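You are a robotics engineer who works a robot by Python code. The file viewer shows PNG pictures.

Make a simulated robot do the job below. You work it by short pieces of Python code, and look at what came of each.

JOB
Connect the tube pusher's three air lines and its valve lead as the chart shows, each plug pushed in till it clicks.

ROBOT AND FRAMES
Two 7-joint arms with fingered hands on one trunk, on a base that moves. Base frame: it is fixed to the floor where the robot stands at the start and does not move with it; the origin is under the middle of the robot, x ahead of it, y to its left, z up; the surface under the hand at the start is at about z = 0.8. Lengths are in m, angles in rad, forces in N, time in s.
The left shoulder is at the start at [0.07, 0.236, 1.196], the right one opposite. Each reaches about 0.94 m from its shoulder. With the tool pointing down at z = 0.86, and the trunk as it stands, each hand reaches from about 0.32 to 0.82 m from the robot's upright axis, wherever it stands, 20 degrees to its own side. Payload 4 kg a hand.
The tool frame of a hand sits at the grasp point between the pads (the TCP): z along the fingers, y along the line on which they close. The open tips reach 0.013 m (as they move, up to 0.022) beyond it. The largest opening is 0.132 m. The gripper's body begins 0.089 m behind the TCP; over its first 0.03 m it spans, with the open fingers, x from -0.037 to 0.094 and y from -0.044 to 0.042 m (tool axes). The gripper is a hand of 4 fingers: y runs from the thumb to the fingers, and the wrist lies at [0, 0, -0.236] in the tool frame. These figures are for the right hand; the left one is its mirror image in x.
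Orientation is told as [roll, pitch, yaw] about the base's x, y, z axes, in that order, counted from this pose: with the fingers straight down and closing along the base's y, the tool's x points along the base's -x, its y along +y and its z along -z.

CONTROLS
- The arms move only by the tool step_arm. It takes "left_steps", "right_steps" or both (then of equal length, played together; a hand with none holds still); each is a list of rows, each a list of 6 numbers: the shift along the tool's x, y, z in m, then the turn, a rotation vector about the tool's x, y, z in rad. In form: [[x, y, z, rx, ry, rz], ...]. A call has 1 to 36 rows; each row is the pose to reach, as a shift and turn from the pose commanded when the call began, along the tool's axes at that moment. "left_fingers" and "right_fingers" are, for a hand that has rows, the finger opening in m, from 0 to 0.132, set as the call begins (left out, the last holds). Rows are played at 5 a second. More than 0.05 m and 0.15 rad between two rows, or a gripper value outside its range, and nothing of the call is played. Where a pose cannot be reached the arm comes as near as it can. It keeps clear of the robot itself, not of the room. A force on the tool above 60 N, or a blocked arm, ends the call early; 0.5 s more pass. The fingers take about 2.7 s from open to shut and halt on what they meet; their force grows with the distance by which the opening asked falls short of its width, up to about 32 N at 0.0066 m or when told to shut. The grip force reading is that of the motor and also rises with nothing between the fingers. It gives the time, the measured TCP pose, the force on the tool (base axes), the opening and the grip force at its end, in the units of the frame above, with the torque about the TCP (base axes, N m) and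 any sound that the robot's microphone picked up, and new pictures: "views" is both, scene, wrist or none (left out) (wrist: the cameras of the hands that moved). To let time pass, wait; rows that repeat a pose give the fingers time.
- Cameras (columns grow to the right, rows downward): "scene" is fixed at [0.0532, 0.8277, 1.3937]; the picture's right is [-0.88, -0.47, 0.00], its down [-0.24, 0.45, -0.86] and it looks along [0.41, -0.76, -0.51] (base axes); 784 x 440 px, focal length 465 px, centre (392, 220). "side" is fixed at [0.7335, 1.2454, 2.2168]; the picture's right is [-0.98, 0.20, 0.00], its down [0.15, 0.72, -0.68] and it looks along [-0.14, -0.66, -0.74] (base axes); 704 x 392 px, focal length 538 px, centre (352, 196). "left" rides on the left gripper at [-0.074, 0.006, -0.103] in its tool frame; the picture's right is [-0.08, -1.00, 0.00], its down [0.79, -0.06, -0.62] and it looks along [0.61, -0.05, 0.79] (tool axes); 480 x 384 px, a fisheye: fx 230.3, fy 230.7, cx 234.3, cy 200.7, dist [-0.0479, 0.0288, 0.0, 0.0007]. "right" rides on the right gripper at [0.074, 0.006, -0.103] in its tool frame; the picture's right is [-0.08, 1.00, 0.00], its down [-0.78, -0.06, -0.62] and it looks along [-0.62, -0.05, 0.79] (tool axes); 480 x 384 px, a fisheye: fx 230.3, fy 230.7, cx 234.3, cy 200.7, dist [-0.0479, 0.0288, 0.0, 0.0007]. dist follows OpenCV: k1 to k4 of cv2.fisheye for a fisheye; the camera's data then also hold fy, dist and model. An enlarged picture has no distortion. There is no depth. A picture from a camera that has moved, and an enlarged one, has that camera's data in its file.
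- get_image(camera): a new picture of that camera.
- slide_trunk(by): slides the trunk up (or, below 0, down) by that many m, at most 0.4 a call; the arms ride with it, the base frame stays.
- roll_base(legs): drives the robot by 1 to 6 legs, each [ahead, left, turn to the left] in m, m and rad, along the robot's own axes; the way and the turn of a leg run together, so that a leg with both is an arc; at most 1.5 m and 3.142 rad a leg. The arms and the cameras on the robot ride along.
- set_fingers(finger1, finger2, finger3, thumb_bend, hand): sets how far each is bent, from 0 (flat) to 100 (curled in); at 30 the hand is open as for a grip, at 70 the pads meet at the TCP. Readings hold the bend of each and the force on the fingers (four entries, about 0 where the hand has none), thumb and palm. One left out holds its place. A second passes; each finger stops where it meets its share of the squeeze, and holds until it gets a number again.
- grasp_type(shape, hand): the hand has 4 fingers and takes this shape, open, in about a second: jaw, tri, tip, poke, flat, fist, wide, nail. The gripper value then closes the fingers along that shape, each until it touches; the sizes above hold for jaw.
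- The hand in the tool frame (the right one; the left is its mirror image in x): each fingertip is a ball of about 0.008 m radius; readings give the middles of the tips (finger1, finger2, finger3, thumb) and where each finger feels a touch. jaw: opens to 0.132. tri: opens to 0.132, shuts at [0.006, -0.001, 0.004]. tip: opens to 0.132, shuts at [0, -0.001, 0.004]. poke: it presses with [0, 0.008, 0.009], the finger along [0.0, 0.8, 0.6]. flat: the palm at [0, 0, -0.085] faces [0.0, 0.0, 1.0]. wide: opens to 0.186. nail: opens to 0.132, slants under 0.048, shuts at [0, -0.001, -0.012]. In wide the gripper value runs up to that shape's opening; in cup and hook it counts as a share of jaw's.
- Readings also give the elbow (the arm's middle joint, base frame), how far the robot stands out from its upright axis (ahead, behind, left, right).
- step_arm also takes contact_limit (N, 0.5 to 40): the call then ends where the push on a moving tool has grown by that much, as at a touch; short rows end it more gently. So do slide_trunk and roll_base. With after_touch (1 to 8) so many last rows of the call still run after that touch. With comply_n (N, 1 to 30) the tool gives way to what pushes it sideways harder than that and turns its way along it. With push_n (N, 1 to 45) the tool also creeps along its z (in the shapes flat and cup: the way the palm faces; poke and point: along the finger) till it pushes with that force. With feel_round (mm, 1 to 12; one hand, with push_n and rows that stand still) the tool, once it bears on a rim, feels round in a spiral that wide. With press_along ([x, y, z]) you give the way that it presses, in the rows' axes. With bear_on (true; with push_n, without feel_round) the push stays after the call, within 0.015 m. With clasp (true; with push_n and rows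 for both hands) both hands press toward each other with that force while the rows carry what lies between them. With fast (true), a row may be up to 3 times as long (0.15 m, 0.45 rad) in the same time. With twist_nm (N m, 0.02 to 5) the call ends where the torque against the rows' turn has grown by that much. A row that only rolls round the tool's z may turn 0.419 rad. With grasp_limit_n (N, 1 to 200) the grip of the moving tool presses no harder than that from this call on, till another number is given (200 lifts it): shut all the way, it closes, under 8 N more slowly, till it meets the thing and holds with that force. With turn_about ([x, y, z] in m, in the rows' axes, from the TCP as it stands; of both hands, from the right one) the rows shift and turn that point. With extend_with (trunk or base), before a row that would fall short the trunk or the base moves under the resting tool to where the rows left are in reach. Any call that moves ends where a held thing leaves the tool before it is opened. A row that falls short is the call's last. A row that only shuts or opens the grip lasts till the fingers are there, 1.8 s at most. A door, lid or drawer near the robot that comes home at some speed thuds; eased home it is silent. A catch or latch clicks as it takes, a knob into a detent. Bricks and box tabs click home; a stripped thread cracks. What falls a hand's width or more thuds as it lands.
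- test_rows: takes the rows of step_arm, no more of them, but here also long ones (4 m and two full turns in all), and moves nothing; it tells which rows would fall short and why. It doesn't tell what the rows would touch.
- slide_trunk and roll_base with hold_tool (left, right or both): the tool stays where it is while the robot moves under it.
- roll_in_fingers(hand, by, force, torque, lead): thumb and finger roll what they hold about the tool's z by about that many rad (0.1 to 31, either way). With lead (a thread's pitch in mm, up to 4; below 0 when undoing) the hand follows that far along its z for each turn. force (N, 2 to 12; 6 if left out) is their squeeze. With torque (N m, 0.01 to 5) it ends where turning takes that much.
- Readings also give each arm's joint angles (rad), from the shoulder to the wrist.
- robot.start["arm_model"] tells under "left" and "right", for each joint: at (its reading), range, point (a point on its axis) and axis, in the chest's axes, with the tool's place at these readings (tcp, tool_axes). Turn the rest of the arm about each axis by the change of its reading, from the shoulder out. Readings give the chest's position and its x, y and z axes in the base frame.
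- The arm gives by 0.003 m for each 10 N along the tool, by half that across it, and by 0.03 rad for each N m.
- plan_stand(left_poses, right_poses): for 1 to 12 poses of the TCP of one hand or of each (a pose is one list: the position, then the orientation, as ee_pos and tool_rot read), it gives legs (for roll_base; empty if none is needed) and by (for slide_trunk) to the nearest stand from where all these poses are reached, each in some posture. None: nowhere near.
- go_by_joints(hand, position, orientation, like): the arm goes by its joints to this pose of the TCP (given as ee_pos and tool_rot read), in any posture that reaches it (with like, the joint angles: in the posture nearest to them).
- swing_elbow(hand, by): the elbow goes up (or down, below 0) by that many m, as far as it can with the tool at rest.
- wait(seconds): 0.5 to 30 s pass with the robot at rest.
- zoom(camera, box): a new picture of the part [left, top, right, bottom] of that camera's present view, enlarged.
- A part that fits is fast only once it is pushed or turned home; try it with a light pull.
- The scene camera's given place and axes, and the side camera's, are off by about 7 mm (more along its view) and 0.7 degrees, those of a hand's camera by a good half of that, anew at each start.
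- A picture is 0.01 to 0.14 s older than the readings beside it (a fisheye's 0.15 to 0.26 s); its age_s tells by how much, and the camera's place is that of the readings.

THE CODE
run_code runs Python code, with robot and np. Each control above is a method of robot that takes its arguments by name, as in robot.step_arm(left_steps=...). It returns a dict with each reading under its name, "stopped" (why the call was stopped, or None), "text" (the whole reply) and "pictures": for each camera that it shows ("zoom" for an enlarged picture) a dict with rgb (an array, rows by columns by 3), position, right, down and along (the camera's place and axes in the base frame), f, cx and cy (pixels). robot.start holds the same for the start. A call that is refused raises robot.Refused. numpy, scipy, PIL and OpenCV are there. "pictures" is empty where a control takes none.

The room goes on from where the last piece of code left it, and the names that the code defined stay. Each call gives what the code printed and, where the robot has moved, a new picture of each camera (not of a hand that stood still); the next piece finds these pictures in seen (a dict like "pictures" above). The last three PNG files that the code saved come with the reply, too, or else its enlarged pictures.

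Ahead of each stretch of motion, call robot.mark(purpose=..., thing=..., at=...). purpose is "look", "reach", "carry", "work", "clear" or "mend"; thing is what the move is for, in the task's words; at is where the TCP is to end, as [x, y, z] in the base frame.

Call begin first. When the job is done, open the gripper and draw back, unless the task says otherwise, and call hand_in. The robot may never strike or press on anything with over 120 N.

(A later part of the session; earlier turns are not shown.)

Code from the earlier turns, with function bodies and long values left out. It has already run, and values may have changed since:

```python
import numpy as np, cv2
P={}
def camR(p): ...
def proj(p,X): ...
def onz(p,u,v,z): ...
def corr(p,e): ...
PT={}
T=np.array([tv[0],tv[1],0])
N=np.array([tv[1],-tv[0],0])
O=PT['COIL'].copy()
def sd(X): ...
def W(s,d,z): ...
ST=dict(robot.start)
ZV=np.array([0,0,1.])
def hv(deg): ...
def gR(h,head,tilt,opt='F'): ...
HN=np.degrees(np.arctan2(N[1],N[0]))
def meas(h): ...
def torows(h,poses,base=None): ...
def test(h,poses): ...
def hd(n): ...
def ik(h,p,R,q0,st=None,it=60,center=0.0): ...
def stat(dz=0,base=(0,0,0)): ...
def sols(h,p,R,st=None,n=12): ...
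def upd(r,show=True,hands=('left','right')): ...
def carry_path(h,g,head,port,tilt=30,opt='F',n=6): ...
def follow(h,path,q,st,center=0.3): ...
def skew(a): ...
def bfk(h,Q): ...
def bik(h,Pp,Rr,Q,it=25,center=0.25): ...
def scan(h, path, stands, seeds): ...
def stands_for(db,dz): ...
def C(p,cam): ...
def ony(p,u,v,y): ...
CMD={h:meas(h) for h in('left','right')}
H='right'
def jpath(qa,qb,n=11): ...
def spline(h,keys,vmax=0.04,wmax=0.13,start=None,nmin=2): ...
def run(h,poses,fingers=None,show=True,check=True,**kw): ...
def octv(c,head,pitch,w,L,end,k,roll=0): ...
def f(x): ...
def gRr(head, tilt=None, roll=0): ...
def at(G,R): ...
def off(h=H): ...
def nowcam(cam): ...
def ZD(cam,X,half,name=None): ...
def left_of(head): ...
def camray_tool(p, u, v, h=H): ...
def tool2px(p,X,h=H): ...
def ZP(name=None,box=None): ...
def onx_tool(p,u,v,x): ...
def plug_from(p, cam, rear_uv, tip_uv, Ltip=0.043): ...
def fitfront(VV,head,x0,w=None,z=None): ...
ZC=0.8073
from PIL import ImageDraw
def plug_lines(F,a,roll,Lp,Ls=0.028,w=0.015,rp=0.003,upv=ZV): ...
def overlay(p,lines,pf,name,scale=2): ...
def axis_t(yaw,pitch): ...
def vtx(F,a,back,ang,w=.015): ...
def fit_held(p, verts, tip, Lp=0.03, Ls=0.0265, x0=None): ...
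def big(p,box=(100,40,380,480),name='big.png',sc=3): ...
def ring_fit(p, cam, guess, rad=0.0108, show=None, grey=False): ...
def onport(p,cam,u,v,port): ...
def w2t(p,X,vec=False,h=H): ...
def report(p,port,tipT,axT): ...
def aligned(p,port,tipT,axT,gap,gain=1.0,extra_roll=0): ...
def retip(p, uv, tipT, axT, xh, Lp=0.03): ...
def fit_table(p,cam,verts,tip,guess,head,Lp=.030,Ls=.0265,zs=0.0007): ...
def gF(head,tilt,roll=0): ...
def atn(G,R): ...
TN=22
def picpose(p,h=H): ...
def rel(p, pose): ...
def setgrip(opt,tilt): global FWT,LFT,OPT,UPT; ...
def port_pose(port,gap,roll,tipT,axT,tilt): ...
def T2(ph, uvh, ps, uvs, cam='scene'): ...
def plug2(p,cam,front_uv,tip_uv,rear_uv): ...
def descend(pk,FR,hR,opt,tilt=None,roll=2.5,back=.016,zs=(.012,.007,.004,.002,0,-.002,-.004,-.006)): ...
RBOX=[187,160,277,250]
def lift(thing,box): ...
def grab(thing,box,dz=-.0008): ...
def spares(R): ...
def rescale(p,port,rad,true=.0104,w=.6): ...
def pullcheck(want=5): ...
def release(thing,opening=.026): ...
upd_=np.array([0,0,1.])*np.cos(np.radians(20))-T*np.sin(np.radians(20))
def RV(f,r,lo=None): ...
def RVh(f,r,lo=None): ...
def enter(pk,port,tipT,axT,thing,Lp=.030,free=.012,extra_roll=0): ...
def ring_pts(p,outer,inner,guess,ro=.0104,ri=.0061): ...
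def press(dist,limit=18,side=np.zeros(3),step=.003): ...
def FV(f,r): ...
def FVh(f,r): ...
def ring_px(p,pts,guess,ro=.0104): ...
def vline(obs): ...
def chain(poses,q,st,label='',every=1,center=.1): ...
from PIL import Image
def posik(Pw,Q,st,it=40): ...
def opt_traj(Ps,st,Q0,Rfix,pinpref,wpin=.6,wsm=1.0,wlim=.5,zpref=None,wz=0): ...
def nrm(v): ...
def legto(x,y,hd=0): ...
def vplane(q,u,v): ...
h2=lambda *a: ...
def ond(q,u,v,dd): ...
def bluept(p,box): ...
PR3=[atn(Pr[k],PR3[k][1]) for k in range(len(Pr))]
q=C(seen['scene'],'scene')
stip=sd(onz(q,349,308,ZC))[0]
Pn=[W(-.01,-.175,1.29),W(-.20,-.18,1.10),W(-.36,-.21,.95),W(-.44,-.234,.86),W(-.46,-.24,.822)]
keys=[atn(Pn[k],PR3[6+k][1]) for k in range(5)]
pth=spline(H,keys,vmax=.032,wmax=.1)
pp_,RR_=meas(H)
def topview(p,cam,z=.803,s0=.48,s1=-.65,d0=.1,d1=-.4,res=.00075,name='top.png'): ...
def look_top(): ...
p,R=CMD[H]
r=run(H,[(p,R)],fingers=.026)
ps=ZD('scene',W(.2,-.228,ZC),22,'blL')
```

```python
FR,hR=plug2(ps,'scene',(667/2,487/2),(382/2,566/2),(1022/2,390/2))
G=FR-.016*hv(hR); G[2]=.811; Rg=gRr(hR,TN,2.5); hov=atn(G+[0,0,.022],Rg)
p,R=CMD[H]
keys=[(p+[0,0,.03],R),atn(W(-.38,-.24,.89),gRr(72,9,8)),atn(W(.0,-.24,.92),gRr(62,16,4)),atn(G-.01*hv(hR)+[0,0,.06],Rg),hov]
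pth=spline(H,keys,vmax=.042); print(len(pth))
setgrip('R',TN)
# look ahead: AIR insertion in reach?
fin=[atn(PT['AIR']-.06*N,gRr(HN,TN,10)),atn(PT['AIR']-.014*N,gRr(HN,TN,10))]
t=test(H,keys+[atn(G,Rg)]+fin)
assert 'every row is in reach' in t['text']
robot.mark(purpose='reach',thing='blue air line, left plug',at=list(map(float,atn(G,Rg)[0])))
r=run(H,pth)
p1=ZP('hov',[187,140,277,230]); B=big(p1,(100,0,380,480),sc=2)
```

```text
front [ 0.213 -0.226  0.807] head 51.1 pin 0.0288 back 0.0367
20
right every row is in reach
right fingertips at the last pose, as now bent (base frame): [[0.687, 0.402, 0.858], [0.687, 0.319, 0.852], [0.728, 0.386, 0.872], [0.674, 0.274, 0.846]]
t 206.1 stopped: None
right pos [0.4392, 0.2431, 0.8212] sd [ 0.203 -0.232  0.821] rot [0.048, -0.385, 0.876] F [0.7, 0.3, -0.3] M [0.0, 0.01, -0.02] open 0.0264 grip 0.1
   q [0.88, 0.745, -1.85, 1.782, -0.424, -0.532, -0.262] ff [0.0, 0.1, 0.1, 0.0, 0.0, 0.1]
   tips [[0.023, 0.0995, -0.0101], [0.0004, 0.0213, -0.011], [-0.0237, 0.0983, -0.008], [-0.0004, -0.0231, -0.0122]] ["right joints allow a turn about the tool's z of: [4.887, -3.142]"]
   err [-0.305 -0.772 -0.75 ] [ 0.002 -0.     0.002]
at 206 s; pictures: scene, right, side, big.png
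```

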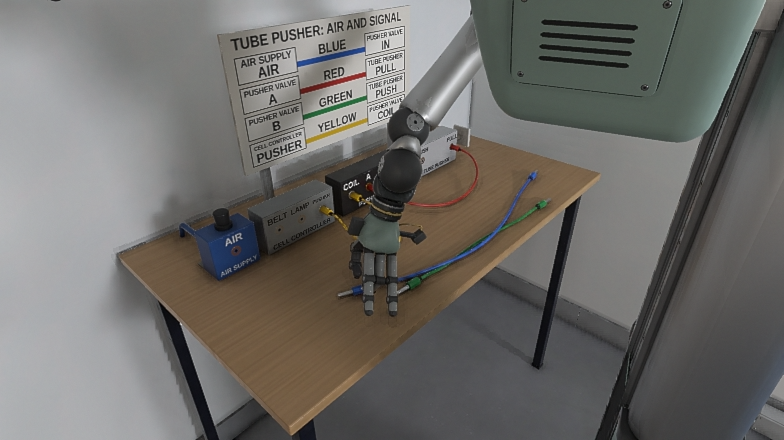

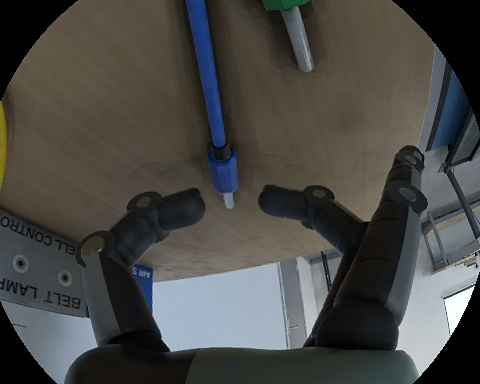

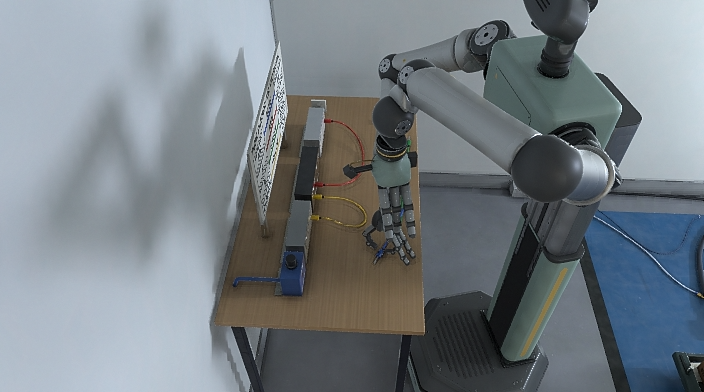

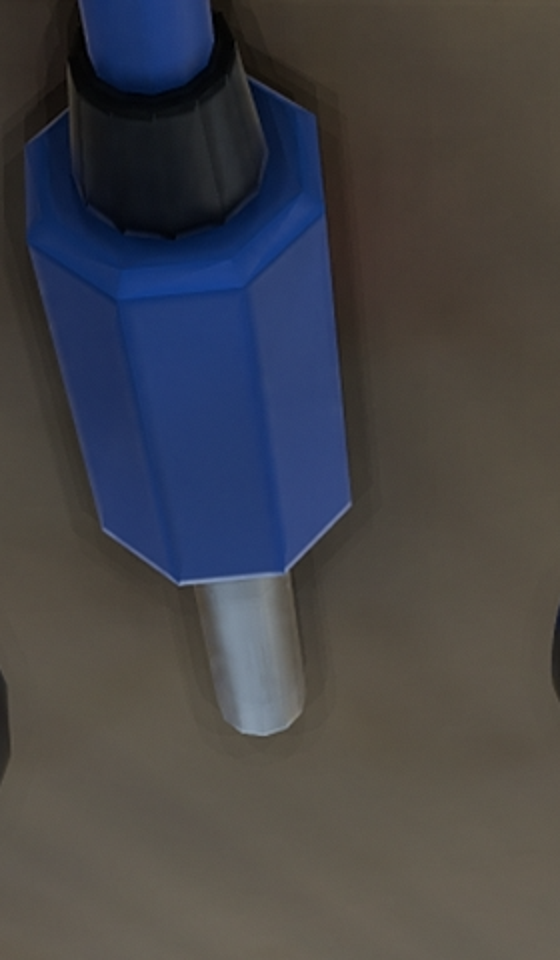

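```python
FR,hR=fit_table(P['hov'],'right',RV([(104,529),(179,584),(286,571),(351,503)],[(28,245),(118,301),(245,289),(324,214)],[(26,147),(317,114)]),None,FR,hR)
r=descend('hov',FR,hR,'R')
```

```text
front [0.451 0.25  0.807] [ 0.213 -0.223  0.807] head 51.1 roll 0.3 res [-0.4 -0.1  0.5 -0.3 -0.6  0.8  0.7 -0.   0.1 -1.4  0.2  0.4 -0.5 -0.2  0.8 -1.8 -0.1  0.8 -0.7  1.8  0.2  0.1]
shift mm [  2.291  -0.726 -20.508]
t 208.2 stopped: stopped in row 7 (right hand): the force on the tool changed by as much as was asked; the commanded pose now lies on the row's line, as far along as the tool got
right pos [0.4411, 0.2412, 0.8004] sd [ 0.202 -0.23   0.8  ] rot [0.051, -0.378, 0.874] F [-0.3, -0.4, 0.2] M [0.0, 0.04, -0.02] open 0.0261 grip 0.0
   q [0.867, 0.71, -1.874, 1.707, -0.387, -0.499, -0.278] ff [0.5, 0.0, 0.0, 0.1, 0.0, 0.1]
   tips [[0.0231, 0.1022, -0.0124], [0.0004, 0.0213, -0.011], [-0.0237, 0.0983, -0.008], [-0.0004, -0.0231, -0.0122]] ["right joints allow a turn about the tool's z of: [4.887, -3.142]", "stopped in row 7 (right hand): the force on the tool changed by as much as was asked; the commanded pose now lies on the row's line, as far along as the tool got"]
   err [-0.696 -1.946  4.958] [0.001 0.007 0.003]
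touch [[0.0261, 0.1027, -0.005], None, None, None]
tip z [np.float64(0.8082), np.float64(0.8115), np.float64(0.8212), np.float64(0.8108)]
at 208 s; pictures: scene, right, side
```

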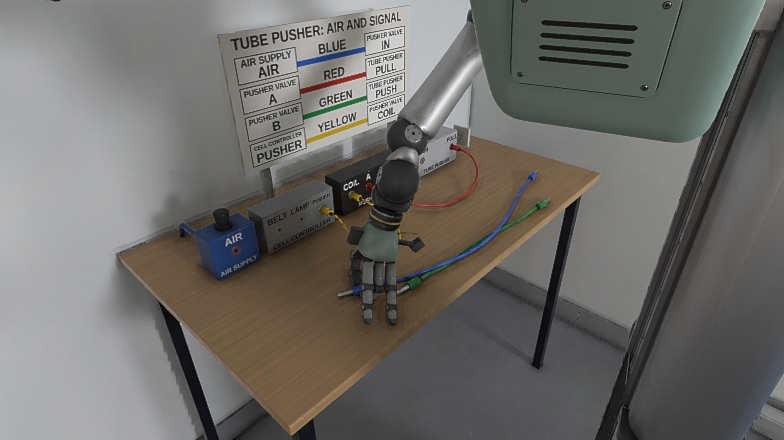

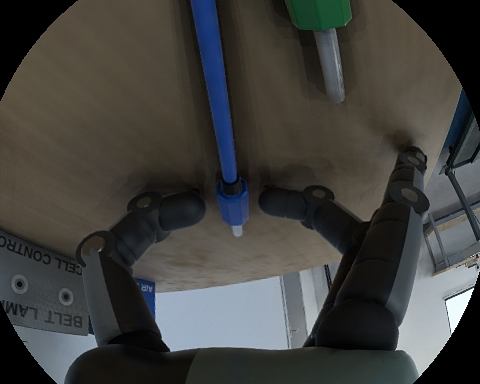

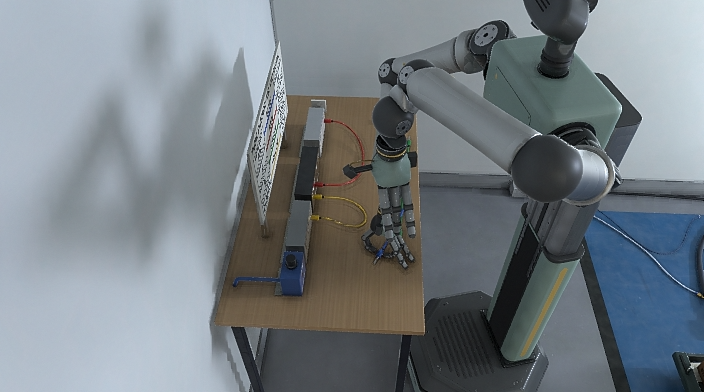

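```python
DEST=PT['AIR']-.02*N
p1=grab('blue air line, left plug to AIR',RBOX,dz=-.001); B=big(p1,(100,0,380,480),sc=2)
```

```text
t 209.9 stopped: None
right pos [0.441, 0.2432, 0.8003] sd [ 0.204 -0.231  0.8  ] rot [0.062, -0.379, 0.871] F [-1.8, 1.7, 3.3] M [0.16, 0.34, -0.01] open 0.0101 grip 7.9
   q [0.869, 0.71, -1.873, 1.703, -0.394, -0.487, -0.274] ff [3.6, 6.3, 0.0, 0.0, 6.4, 0.1]
   tips [[0.024, 0.0995, -0.009], [0.0007, 0.0122, -0.0111], [-0.0237, 0.0876, -0.0012], [0.0002, -0.0164, -0.0123]] ["right joints allow a turn about the tool's z of: [5.061, -3.142]"]
   err [-0.1  2.   0.9] [0.007 0.007 0.001]
touch [[0.0241, 0.099, -0.0036], [-0.0004, 0.0064, -0.0111], None, [0.0006, -0.0089, -0.0121]]
t 211.1 stopped: None
right pos [0.4423, 0.242, 0.8198] sd [ 0.203 -0.229  0.82 ] rot [0.043, -0.383, 0.878] F [0.9, -0.3, -0.9] M [0.0, 0.02, 0.0] open 0.0086 grip 14.1
   q [0.89, 0.742, -1.861, 1.773, -0.424, -0.529, -0.257] ff [0.0, 13.8, 0.0, 0.0, 13.9, 0.0]
   tips [[0.0229, 0.0858, -0.0003], [-0.0003, 0.0114, -0.0109], [-0.0226, 0.0844, 0.0026], [0.0002, -0.0164, -0.0123]] ["right joints allow a turn about the tool's z of: [4.887, -3.142]"]
   err [1.2 0.8 0.4] [-0.001 -0.009  0.001]
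t 212.1 stopped: None
right pos [0.4425, 0.2418, 0.8197] sd [ 0.203 -0.229  0.82 ] rot [0.043, -0.383, 0.878] F [-1.1, -0.5, -0.5] M [-0.03, -0.01, 0.03] open 0.1062 grip 13.6
   q [0.89, 0.742, -1.861, 1.773, -0.424, -0.527, -0.257] ff [0.0, 13.0, 0.0, 0.0, 13.1, 0.1]
[[0.0237, 0.1028, -0.0128], [-0.0003, 0.0114, -0.0109], [-0.0232, 0.1035, -0.0126], [0.0002, -0.0164, -0.0123]] [0.0, 73.0, 0.0, 56.0] [None, [-0.0001, 0.0053, -0.0095], None, [0.0002, -0.0092, -0.0118]]
at 212 s; pictures: scene, right, side, big.png
```

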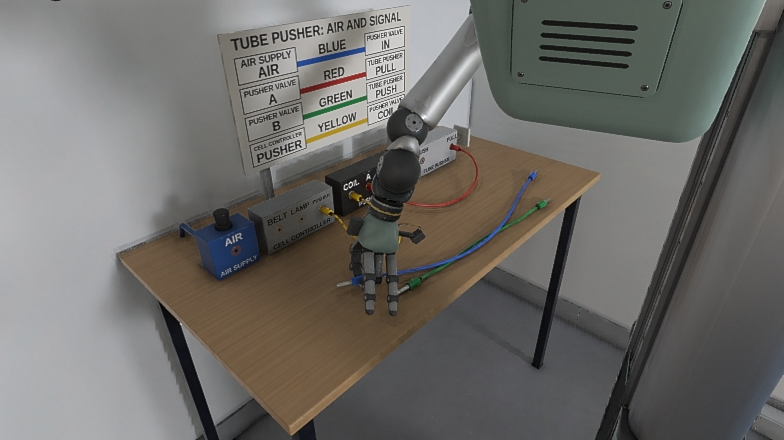

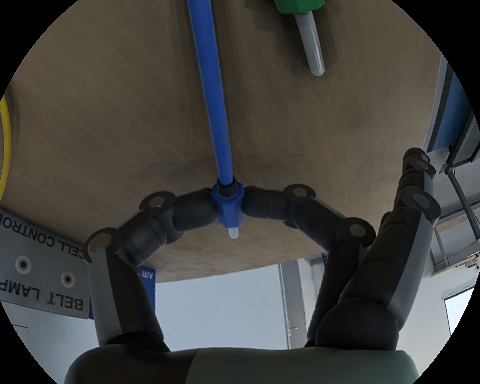

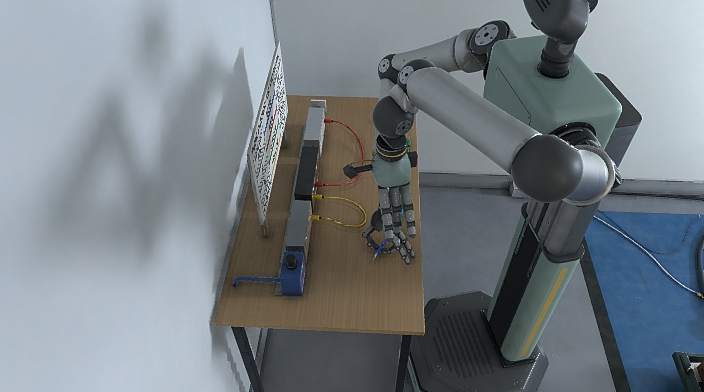

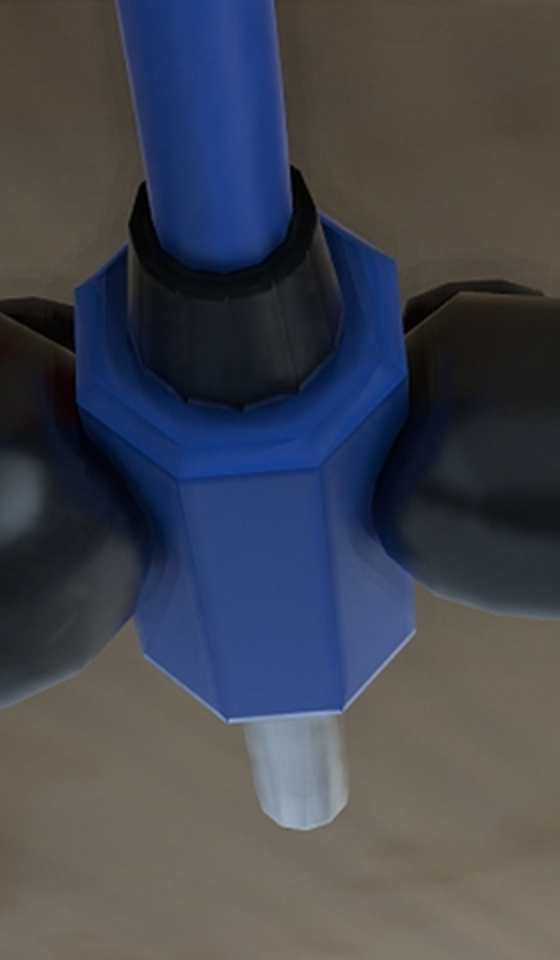

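```python
xh,tipT,axT=fit_held(p1,RVh([(146,656),(227,722),(343,712),(415,631)],[(78,405),(178,480),(318,467),(408,376)],[(75,290),(397,262)]),B(303,789),Lp=.030)
pre=port_pose(PT['AIR'],.02,6,tipT,axT,TN); spares(pre[1])
mid=atn(W(.285,-.17,.858),gRr(24,TN,4))
pth=spline(H,[mid,(pre[0]-.02*N+[0,0,.001],pre[1]),pre],vmax=.025,wmax=.11); print(len(pth))
robot.mark(purpose='carry',thing='blue air line, left plug to AIR',at=list(map(float,pre[0])))
r=run(H,pth); print(r.get('right_touch'))
p1=ZP('pre',[187,175,277,265]); B=big(p1,(100,0,380,480),sc=2)
port,rad,uv=ring_fit(p1,'right',PT['AIR'],rad=.0104,show='ring.png')
```

```text
front [-0.016 -0.002 -0.004] rel pinch fwd/left/up mm [17.6 -0.8 -2. ] yaw,pitch,roll [-1.   0.5  2.5] res [-1.3 -0.7  0.2 -0.3 -0.3 -0.2  0.5  0.  -0.1 -0.3  0.4  0.1  0.3  0.5  0.2 -0.3  0.   0.4 -0.5  0.2  0.6  0.6]
spares rel plug front fwd/left/up [array([-41.7, 104.4,   5.1]), array([  1.9, 104.1,  22.2])]
12
t 214.9 stopped: None
right pos [0.6341, 0.3171, 0.8432] sd [ 0.324 -0.063  0.843] rot [0.111, -0.384, -0.286] F [-0.4, -1.3, 0.5] M [-0.01, -0.02, 0.01] open 0.1062 grip 12.4
   q [0.822, 0.246, -1.382, 1.187, -0.759, -0.874, 0.691] ff [0.1, 12.9, 0.0, 0.1, 12.9, 0.0]
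   tips [[0.0237, 0.1028, -0.0128], [-0.0003, 0.0114, -0.0109], [-0.0232, 0.1035, -0.0126], [0.0002, -0.0164, -0.0123]] ["right joints allow a turn about the tool's z of: [3.491, -4.712]"]
   err [-0.201  2.651  1.559] [-0.004 -0.008 -0.003]
[None, [0.0, 0.0057, -0.0111], None, [-0.0001, -0.0092, -0.0122]]
ring [0.319 0.001 0.851] rad 0.01031 n 79 inl 79 px [253.7 360.8]
at 215 s; pictures: scene, right, side, big.png, ring.png
```

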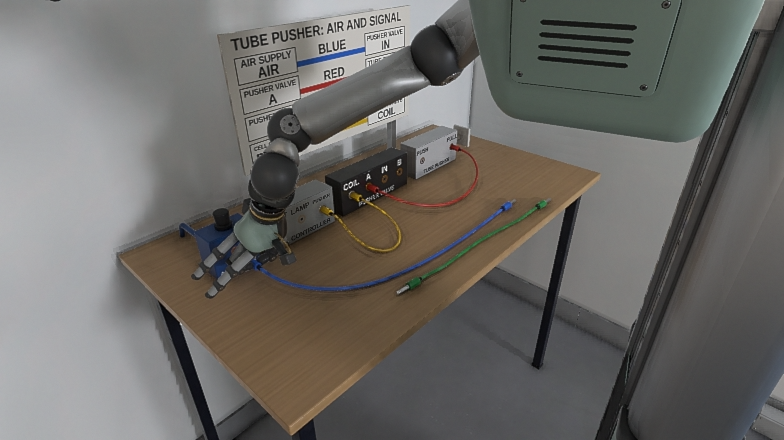

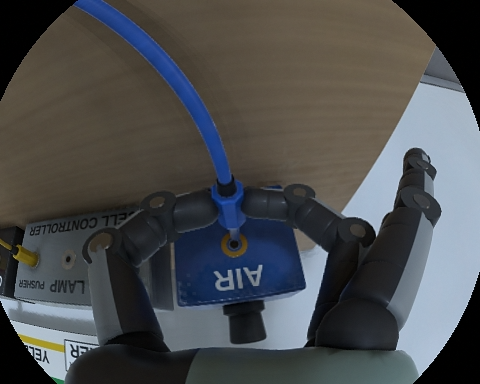

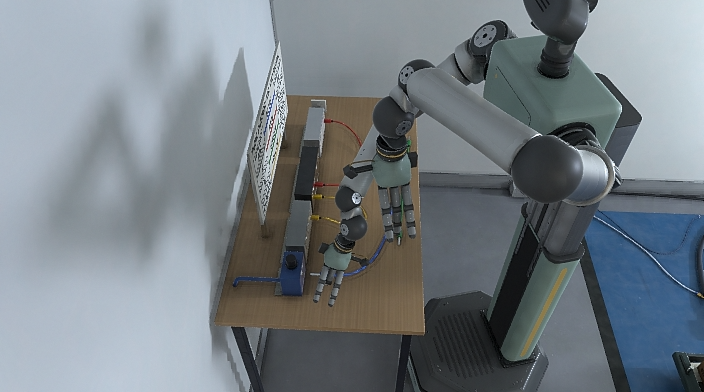

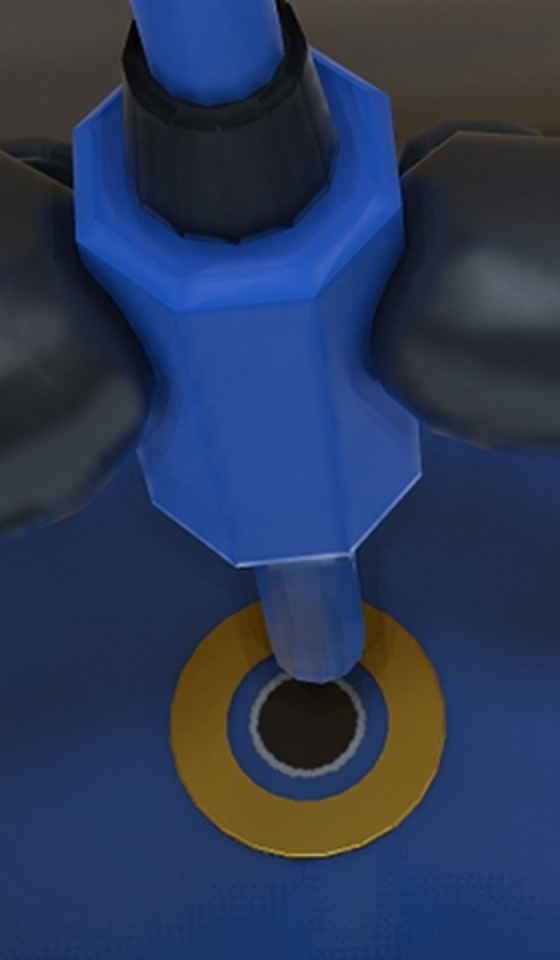

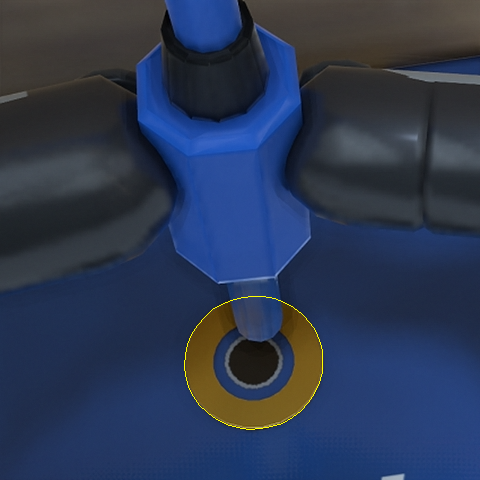

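```python
xh,tipT,axT=fit_held(p1,RVh([(153,503),(238,567),(351,552),(422,474)],[(77,243),(176,312),(314,298),(401,206)],[(74,130),(390,97)]),B(318,643),Lp=.030)
port=rescale(p1,port,rad)
r=enter('pre',port,tipT,axT,'blue air line, plug into AIR',Lp=.030,free=.012)
p1=ZP('in',[187,175,277,265]); B=big(p1,(100,0,380,480),sc=2)
```

```text
front [-0.016 -0.002 -0.004] rel pinch fwd/left/up mm [17.6 -0.4 -1.3] yaw,pitch,roll [0.3 2.2 3.2] res [-0.3 -0.7 -0.8 -0.8 -0.4  0.7  0.1 -0.5 -0.1 -0.7  0.4  0.4  0.4 -0.1  0.8  0.  -0.4  1.  -0.4  0.1  0.8  0.7]
tip rel port  s 1.7  d -20.9  z 2.5 mm;  axis yaw 1.0 pitch 2.5 deg
spares rel plug front fwd/left/up [array([-39.8, 104.8,   6.2]), array([  4.6, 103.7,  21.4])]
t 217.9 stopped: None
right pos [0.6658, 0.3055, 0.8426] sd [ 0.321 -0.029  0.843] rot [0.111, -0.343, -0.298] F [-2.0, -0.3, 0.7] M [0.06, -0.03, 0.03] open 0.1063 grip 13.1
   q [0.86, 0.195, -1.335, 1.018, -0.787, -0.773, 0.627] ff [0.1, 12.9, 0.1, 0.0, 13.5, 0.1]
   tips [[0.0237, 0.1028, -0.0128], [-0.0003, 0.0114, -0.0109], [-0.0232, 0.1035, -0.0126], [0.0002, -0.0164, -0.0123]] ["right joints allow a turn about the tool's z of: [3.491, -4.538]"]
   err [0.323 0.266 1.812] [-0.003 -0.01   0.001]
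F.N -1.9 depth by reading 0.0122
at 218 s; pictures: scene, right, side, big.png
```

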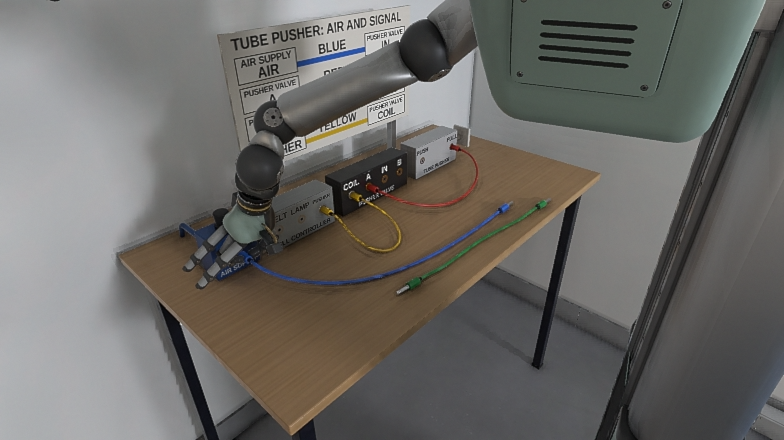

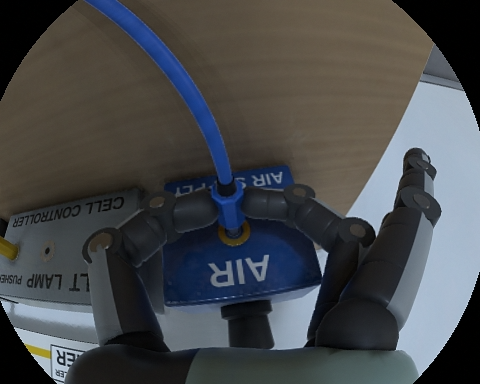

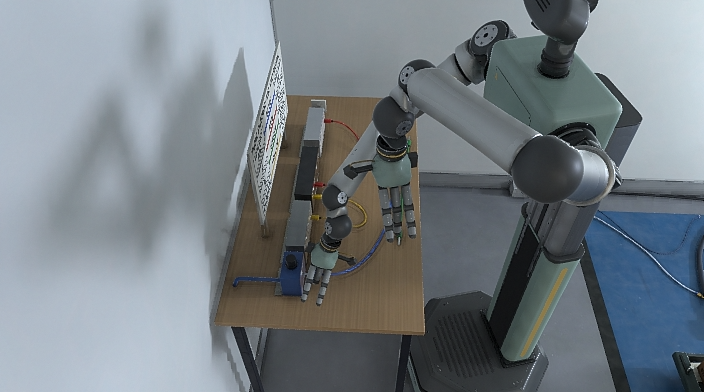

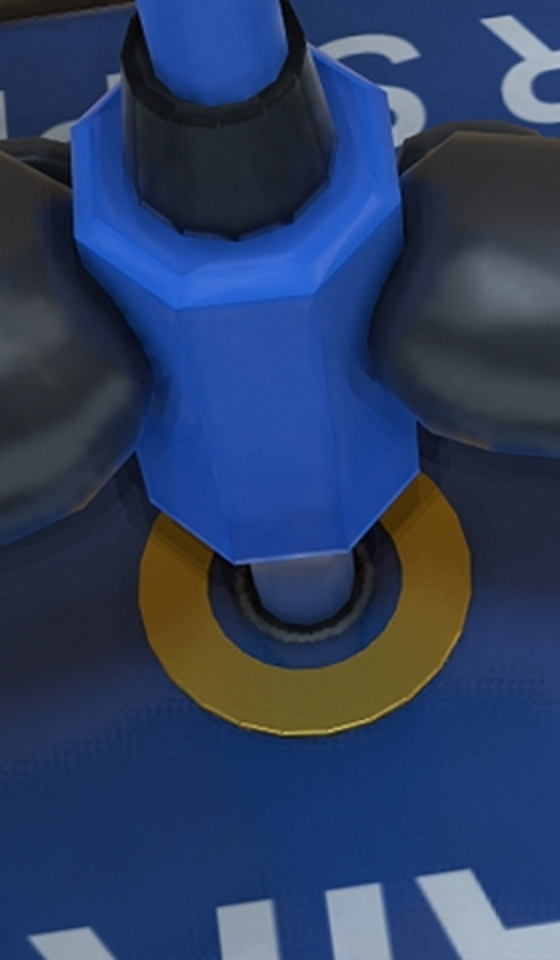

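```python
r=press(.028)
p1=ZP('in',[187,175,277,265]); B=big(p1,(100,0,380,480),sc=2)
```

```text
t 220.2 stopped: None
right pos [0.6869, 0.3005, 0.841] sd [ 0.322 -0.008  0.841] rot [0.111, -0.34, -0.292] F [-14.5, 1.4, -2.2] M [0.05, -0.13, -0.05] open 0.1062 grip 15.5
   q [0.887, 0.157, -1.332, 0.902, -0.768, -0.714, 0.567] ff [0.0, 13.2, 0.1, 0.0, 16.7, 0.0]
   tips [[0.0237, 0.1028, -0.0128], [-0.0003, 0.0114, -0.0109], [-0.0232, 0.1035, -0.0126], [0.0002, -0.0164, -0.0123]] ["right joints allow a turn about the tool's z of: [3.491, -4.538]", 'heard: snap']
   err [-5.642  2.441  0.212] [-0.002 -0.008  0.007]
F.N -14.4 went 0.0217 heard snap
at 220 s; pictures: scene, right, side, big.png
```

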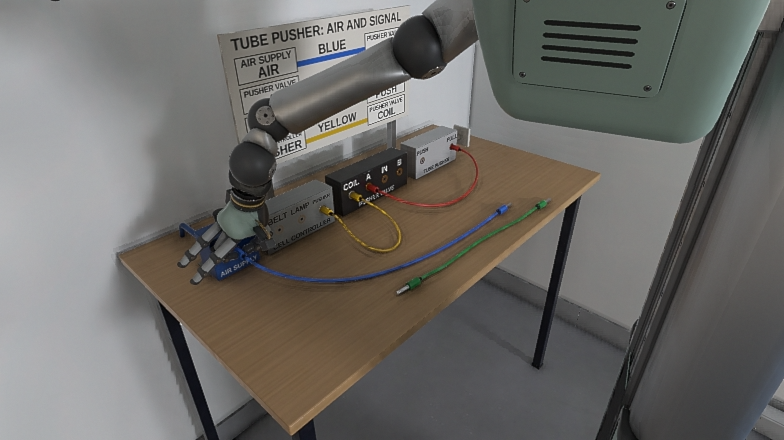

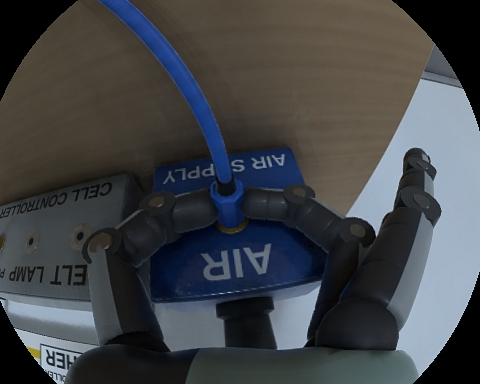

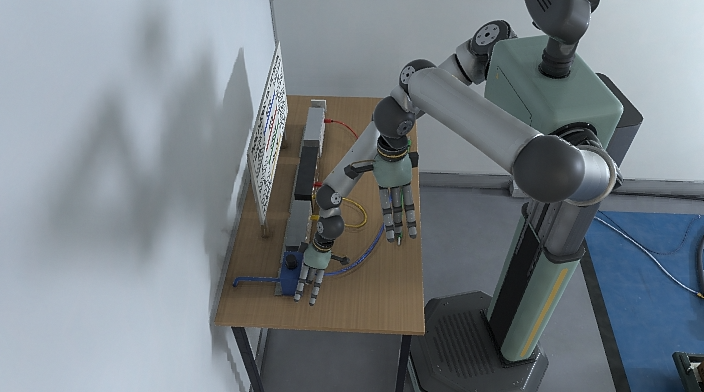

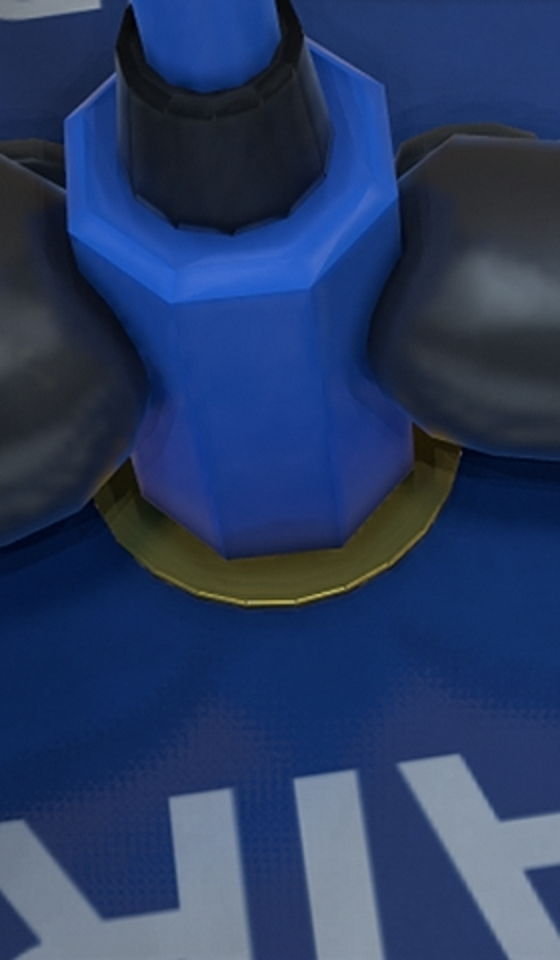

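```python
r=pullcheck(5)
p1=ZP('in',[187,175,277,265]); B=big(p1,(100,0,380,480),sc=2)
r=release('blue air line, plug in AIR',.026)
ps=look_top()
q=C(ps,'scene')
ps2=ZD('scene',W(-.26,-.26,ZC),20,'blR'); Image.fromarray(ps2['rgb']).resize((1568,880),Image.LANCZOS).save('scene.png')
print(upd_,sd(upd_+O))
```

```text
pull: F.N 5.0 tool moved -0.0033 None None
released 0.0269 [0.0, 0.0, 0.0, 0.1, 0.1, 0.0] [-0.3, 0.3, 0.7] None
blR f 5060.3 expected at [392.9 214.7]
[-0.088 -0.331  0.94 ] [-0.342 -0.     0.94 ]
at 223 s; pictures: scene, right, side, big.png, top.png, scene.png
```

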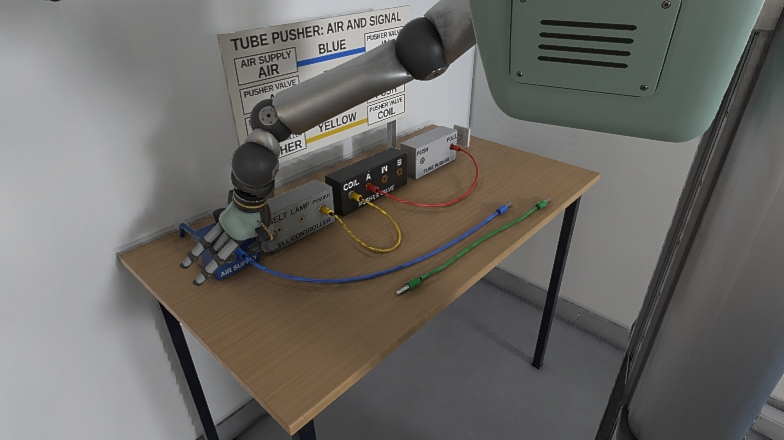

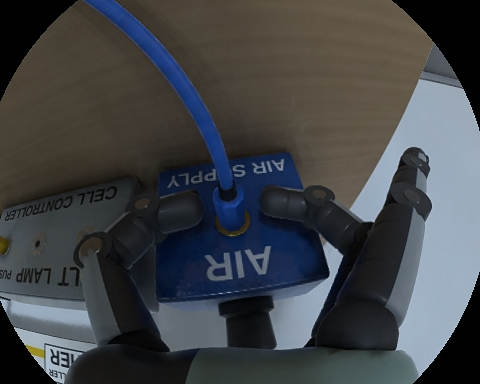

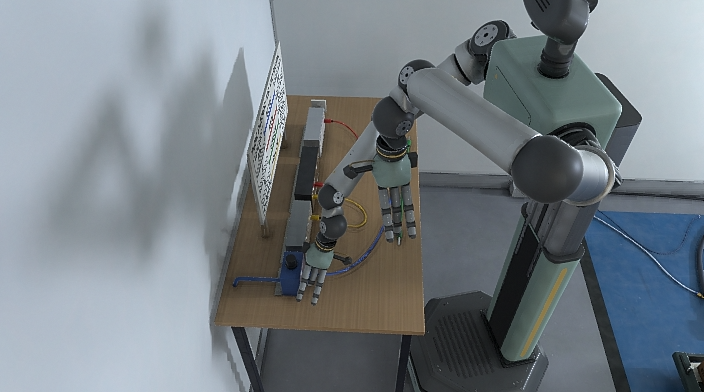

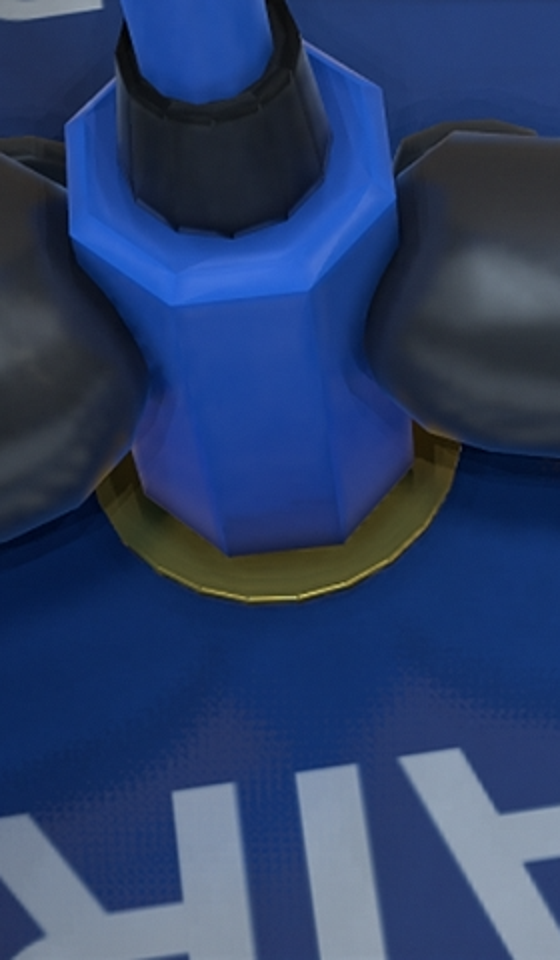

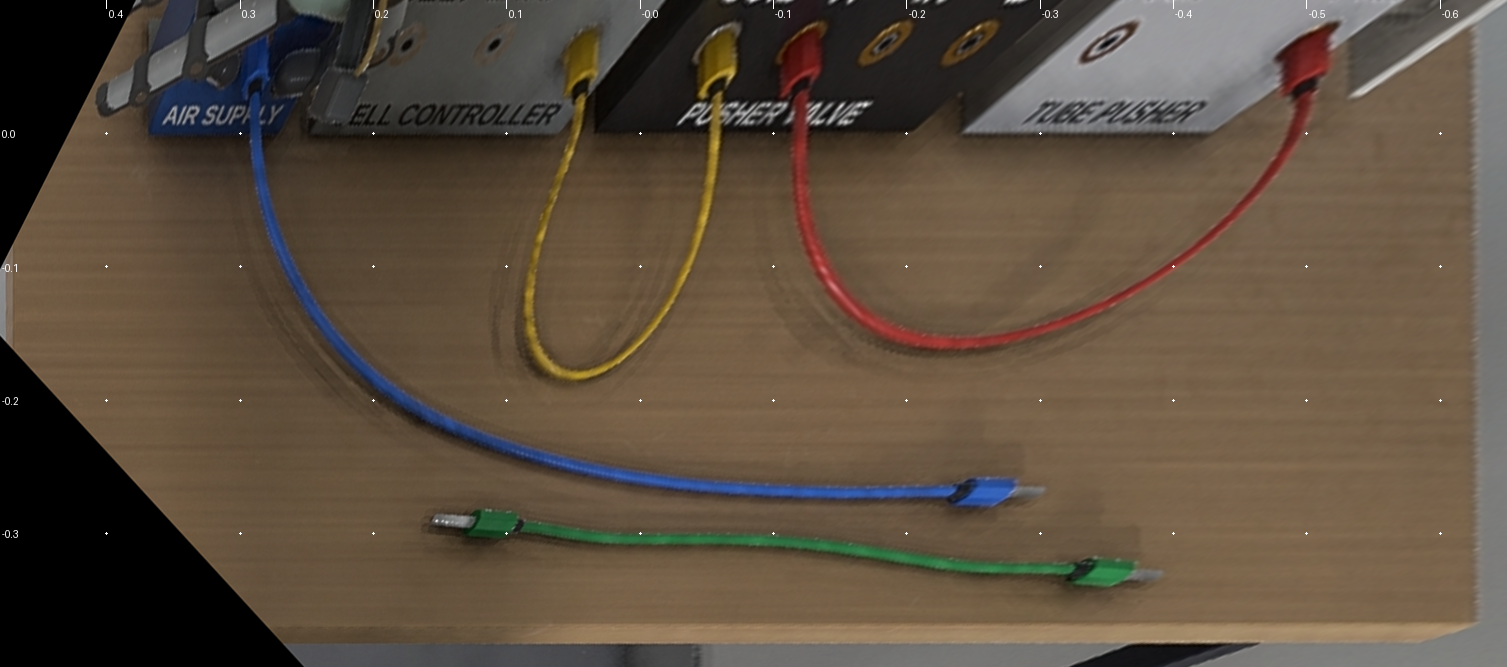

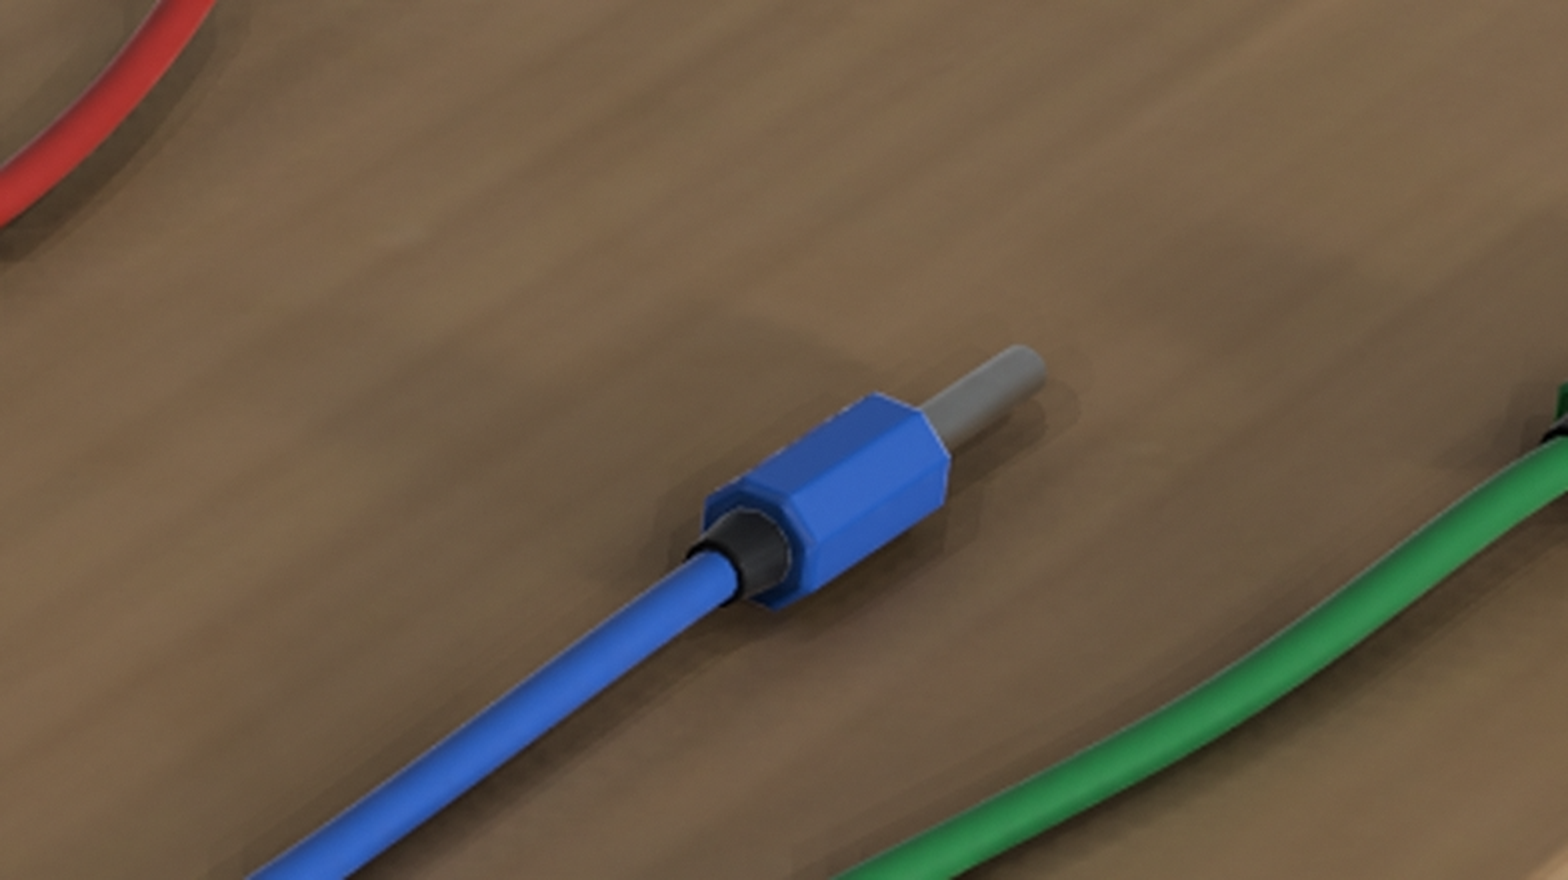

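```python
FR,hR=plug2(ps2,'scene',(897/2,457/2),(1026/2,364/2),(711/2,575/2))
G=FR-.016*hv(hR); G[2]=.811; Rg=gRr(hR,TN,3.5); hov=atn(G+[0,0,.024],Rg)
p,R=CMD[H]
keys=[(p+.028*ZV-.010*N,R),atn(W(.24,-.11,.93),gRr(-28,18,5)),atn(W(-.05,-.23,.93),gRr(-75,20,4)),atn(G-.01*hv(hR)+[0,0,.06],Rg),hov]
pth=spline(H,keys,vmax=.042); print(len(pth))
fin=[atn(W(-.16,-.16,.875),gRr(-55,TN,14)),atn(PT['IN']-.06*N,gRr(HN,TN,26)),atn(PT['IN']-.014*N,gRr(HN,TN,26))]
t=test(H,keys+[atn(G,Rg)]+fin)
assert 'every row is in reach' in t['text']
robot.mark(purpose='reach',thing='blue air line, right plug',at=list(map(float,atn(G,Rg)[0])))
r=run(H,pth)
p1=ZP('hov',[187,140,277,230]); B=big(p1,(100,0,380,480),sc=2)
```

```text
front [-0.263 -0.273  0.807] head -105.8 pin 0.0290 back 0.0372
19
right every row is in reach
right fingertips at the last pose, as now bent (base frame): [[0.574, -0.02, 0.89], [0.575, -0.099, 0.862], [0.613, -0.038, 0.907], [0.564, -0.138, 0.845]]
t 227.5 stopped: None
right pos [0.2849, -0.1862, 0.8223] sd [-0.252 -0.271  0.822] rot [0.075, -0.385, -1.875] F [0.5, -0.1, -1.1] M [0.0, -0.01, 0.02] open 0.0269 grip 0.0
   q [0.927, 1.281, -2.032, 1.778, -0.728, -0.703, 2.309] ff [0.0, 0.0, 0.0, 0.1, 0.1, 0.1]
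   tips [[0.0229, 0.1018, -0.0112], [0.0004, 0.0216, -0.0101], [-0.023, 0.1029, -0.0123], [0.0001, -0.0227, -0.0129]] ["right joints allow a turn about the tool's z of: [0.698, -5.411]"]
   err [-0.907  0.283 -1.686] [-0.004 -0.008  0.   ]
at 228 s; pictures: scene, right, side, big.png
```

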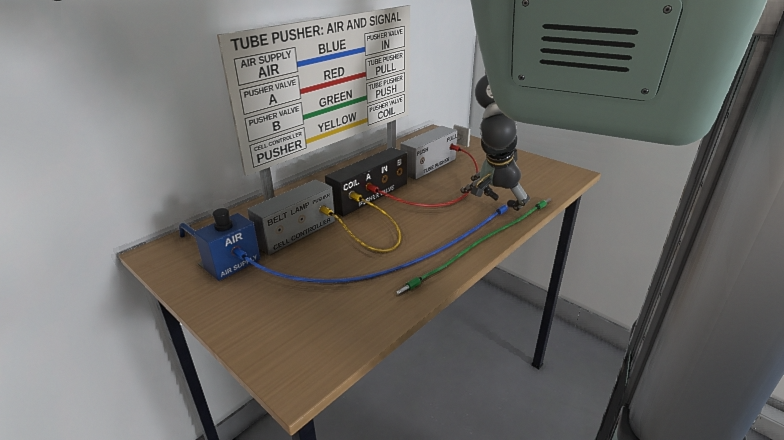

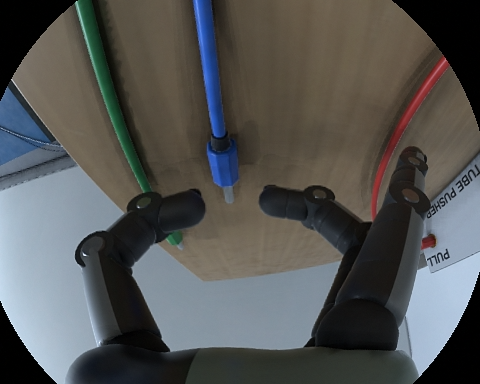

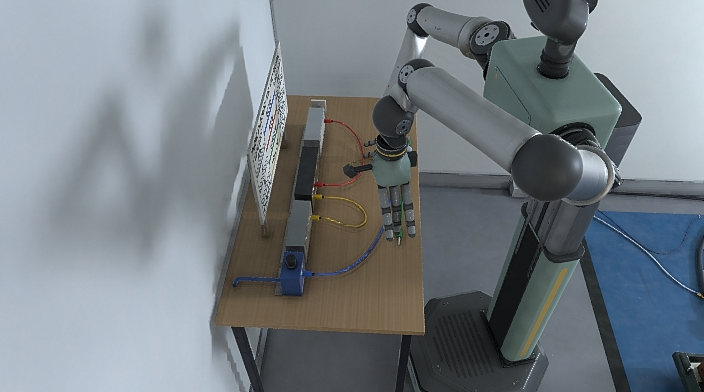

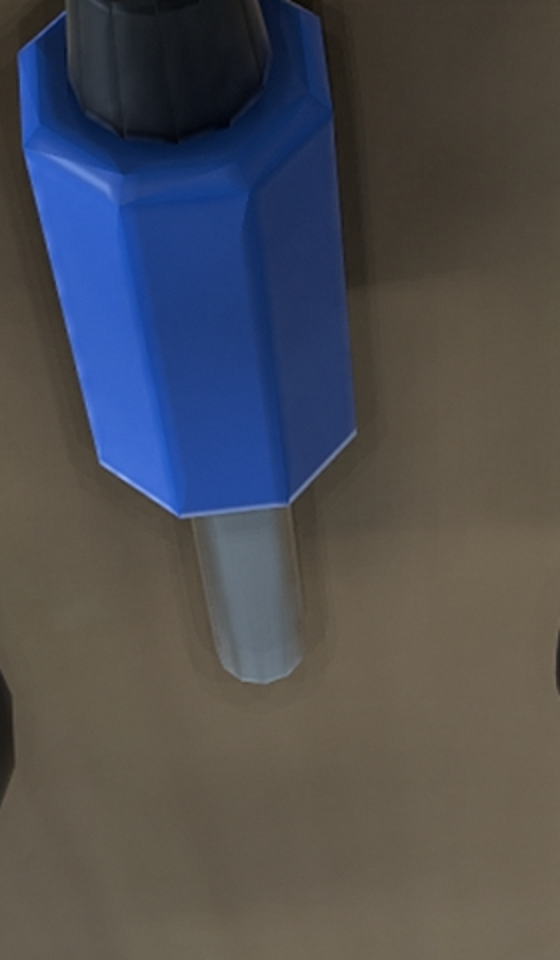

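```python
FR,hR=fit_table(P['hov'],'right',RV([(100,463),(180,517),(287,504),(356,432)],[(24,152),(118,208),(247,195),(333,115)],[(19,52),(319,17)]),None,FR,hR)
ph=C(seen['right'],'right'); qs=C(ps,'scene')
im=ps['rgb'].astype(int); m=(im[...,0]-im[...,1]>70); ys,xs=np.nonzero(m)
from scipy.spatial import cKDTree
kt=cKDTree(np.c_[xs+.5,ys+.5])
for uv in[(440,66),(415,103),(396,135),(382,170),(376,200)]:
    zs=np.arange(.8,.84,.001); dd=np.array([np.mean(kt.query(proj(qs,onz(ph,*uv,z)),k=6)[0]) for z in zs]); z=zs[dd.argmin()]; print(sd(onz(ph,*uv,z)).round(3),dd.min().round(1))
G=FR-.016*hv(hR); G[2]=.811
for ro in(2.5,5):
    pp_,RR_=atn(G,gRr(hR,TN,ro)); print(ro,[sd(pp_+RR_@np.array(t)).round(3) for t in ST['right_fingertips']])
```

```text
front [ 0.282 -0.193  0.808] [-0.259 -0.272  0.808] head -106.3 roll -0.2 res [-0.4 -0.6 -0.2 -0.4  0.5 -0.1  0.4  0.2 -0.8 -1.3  0.   0.4  0.9 -0.6 -0.4 -0.7 -0.3  1.4  0.4  1.5  0.9 -0. ]
[-0.178 -0.162  0.813] 0.9
[-0.203 -0.167  0.813] 0.9
[-0.242 -0.153  0.8  ] 0.9
[-0.267 -0.16   0.811] 0.9
[-0.29  -0.16   0.823] 0.9
2.5 [array([-0.225, -0.168,  0.806]), array([-0.244, -0.249,  0.81 ]), array([-0.267, -0.169,  0.824]), array([-0.242, -0.293,  0.811])]
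5 [array([-0.225, -0.168,  0.811]), array([-0.244, -0.249,  0.811]), array([-0.267, -0.169,  0.829]), array([-0.242, -0.293,  0.81 ])]
at 228 s; pictures: none, as the robot has not moved
```

```python
r=descend('hov',FR,hR,'R',roll=4.5)
```

```text
shift mm [  0.536   5.031 -21.359]
t 230.1 stopped: stopped in row 8 (right hand): the force on the tool changed by as much as was asked; the commanded pose now lies on the row's line, as far along as the tool got
right pos [0.2865, -0.181, 0.8002] sd [-0.246 -0.271  0.8  ] rot [0.076, -0.377, -1.884] F [-0.8, -0.4, 3.0] M [0.04, 0.04, 0.02] open 0.0269 grip 0.1
   q [0.88, 1.225, -2.032, 1.716, -0.674, -0.689, 2.311] ff [0.0, 0.0, 0.0, 0.0, 2.2, 0.1]
   tips [[0.0229, 0.1018, -0.0112], [0.0004, 0.0216, -0.0101], [-0.023, 0.1029, -0.0123], [0.0001, -0.0227, -0.0129]] ["right joints allow a turn about the tool's z of: [0.698, -5.411]", "stopped in row 8 (right hand): the force on the tool changed by as much as was asked; the commanded pose now lies on the row's line, as far along as the tool got"]
   err [0.157 0.452 3.573] [ 0.003 -0.002 -0.002]
touch [None, None, None, [0.0052, -0.0237, -0.0043]]
tip z [np.float64(0.8093), np.float64(0.8109), np.float64(0.8273), np.float64(0.8105)]
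at 230 s; pictures: scene, right, side
```

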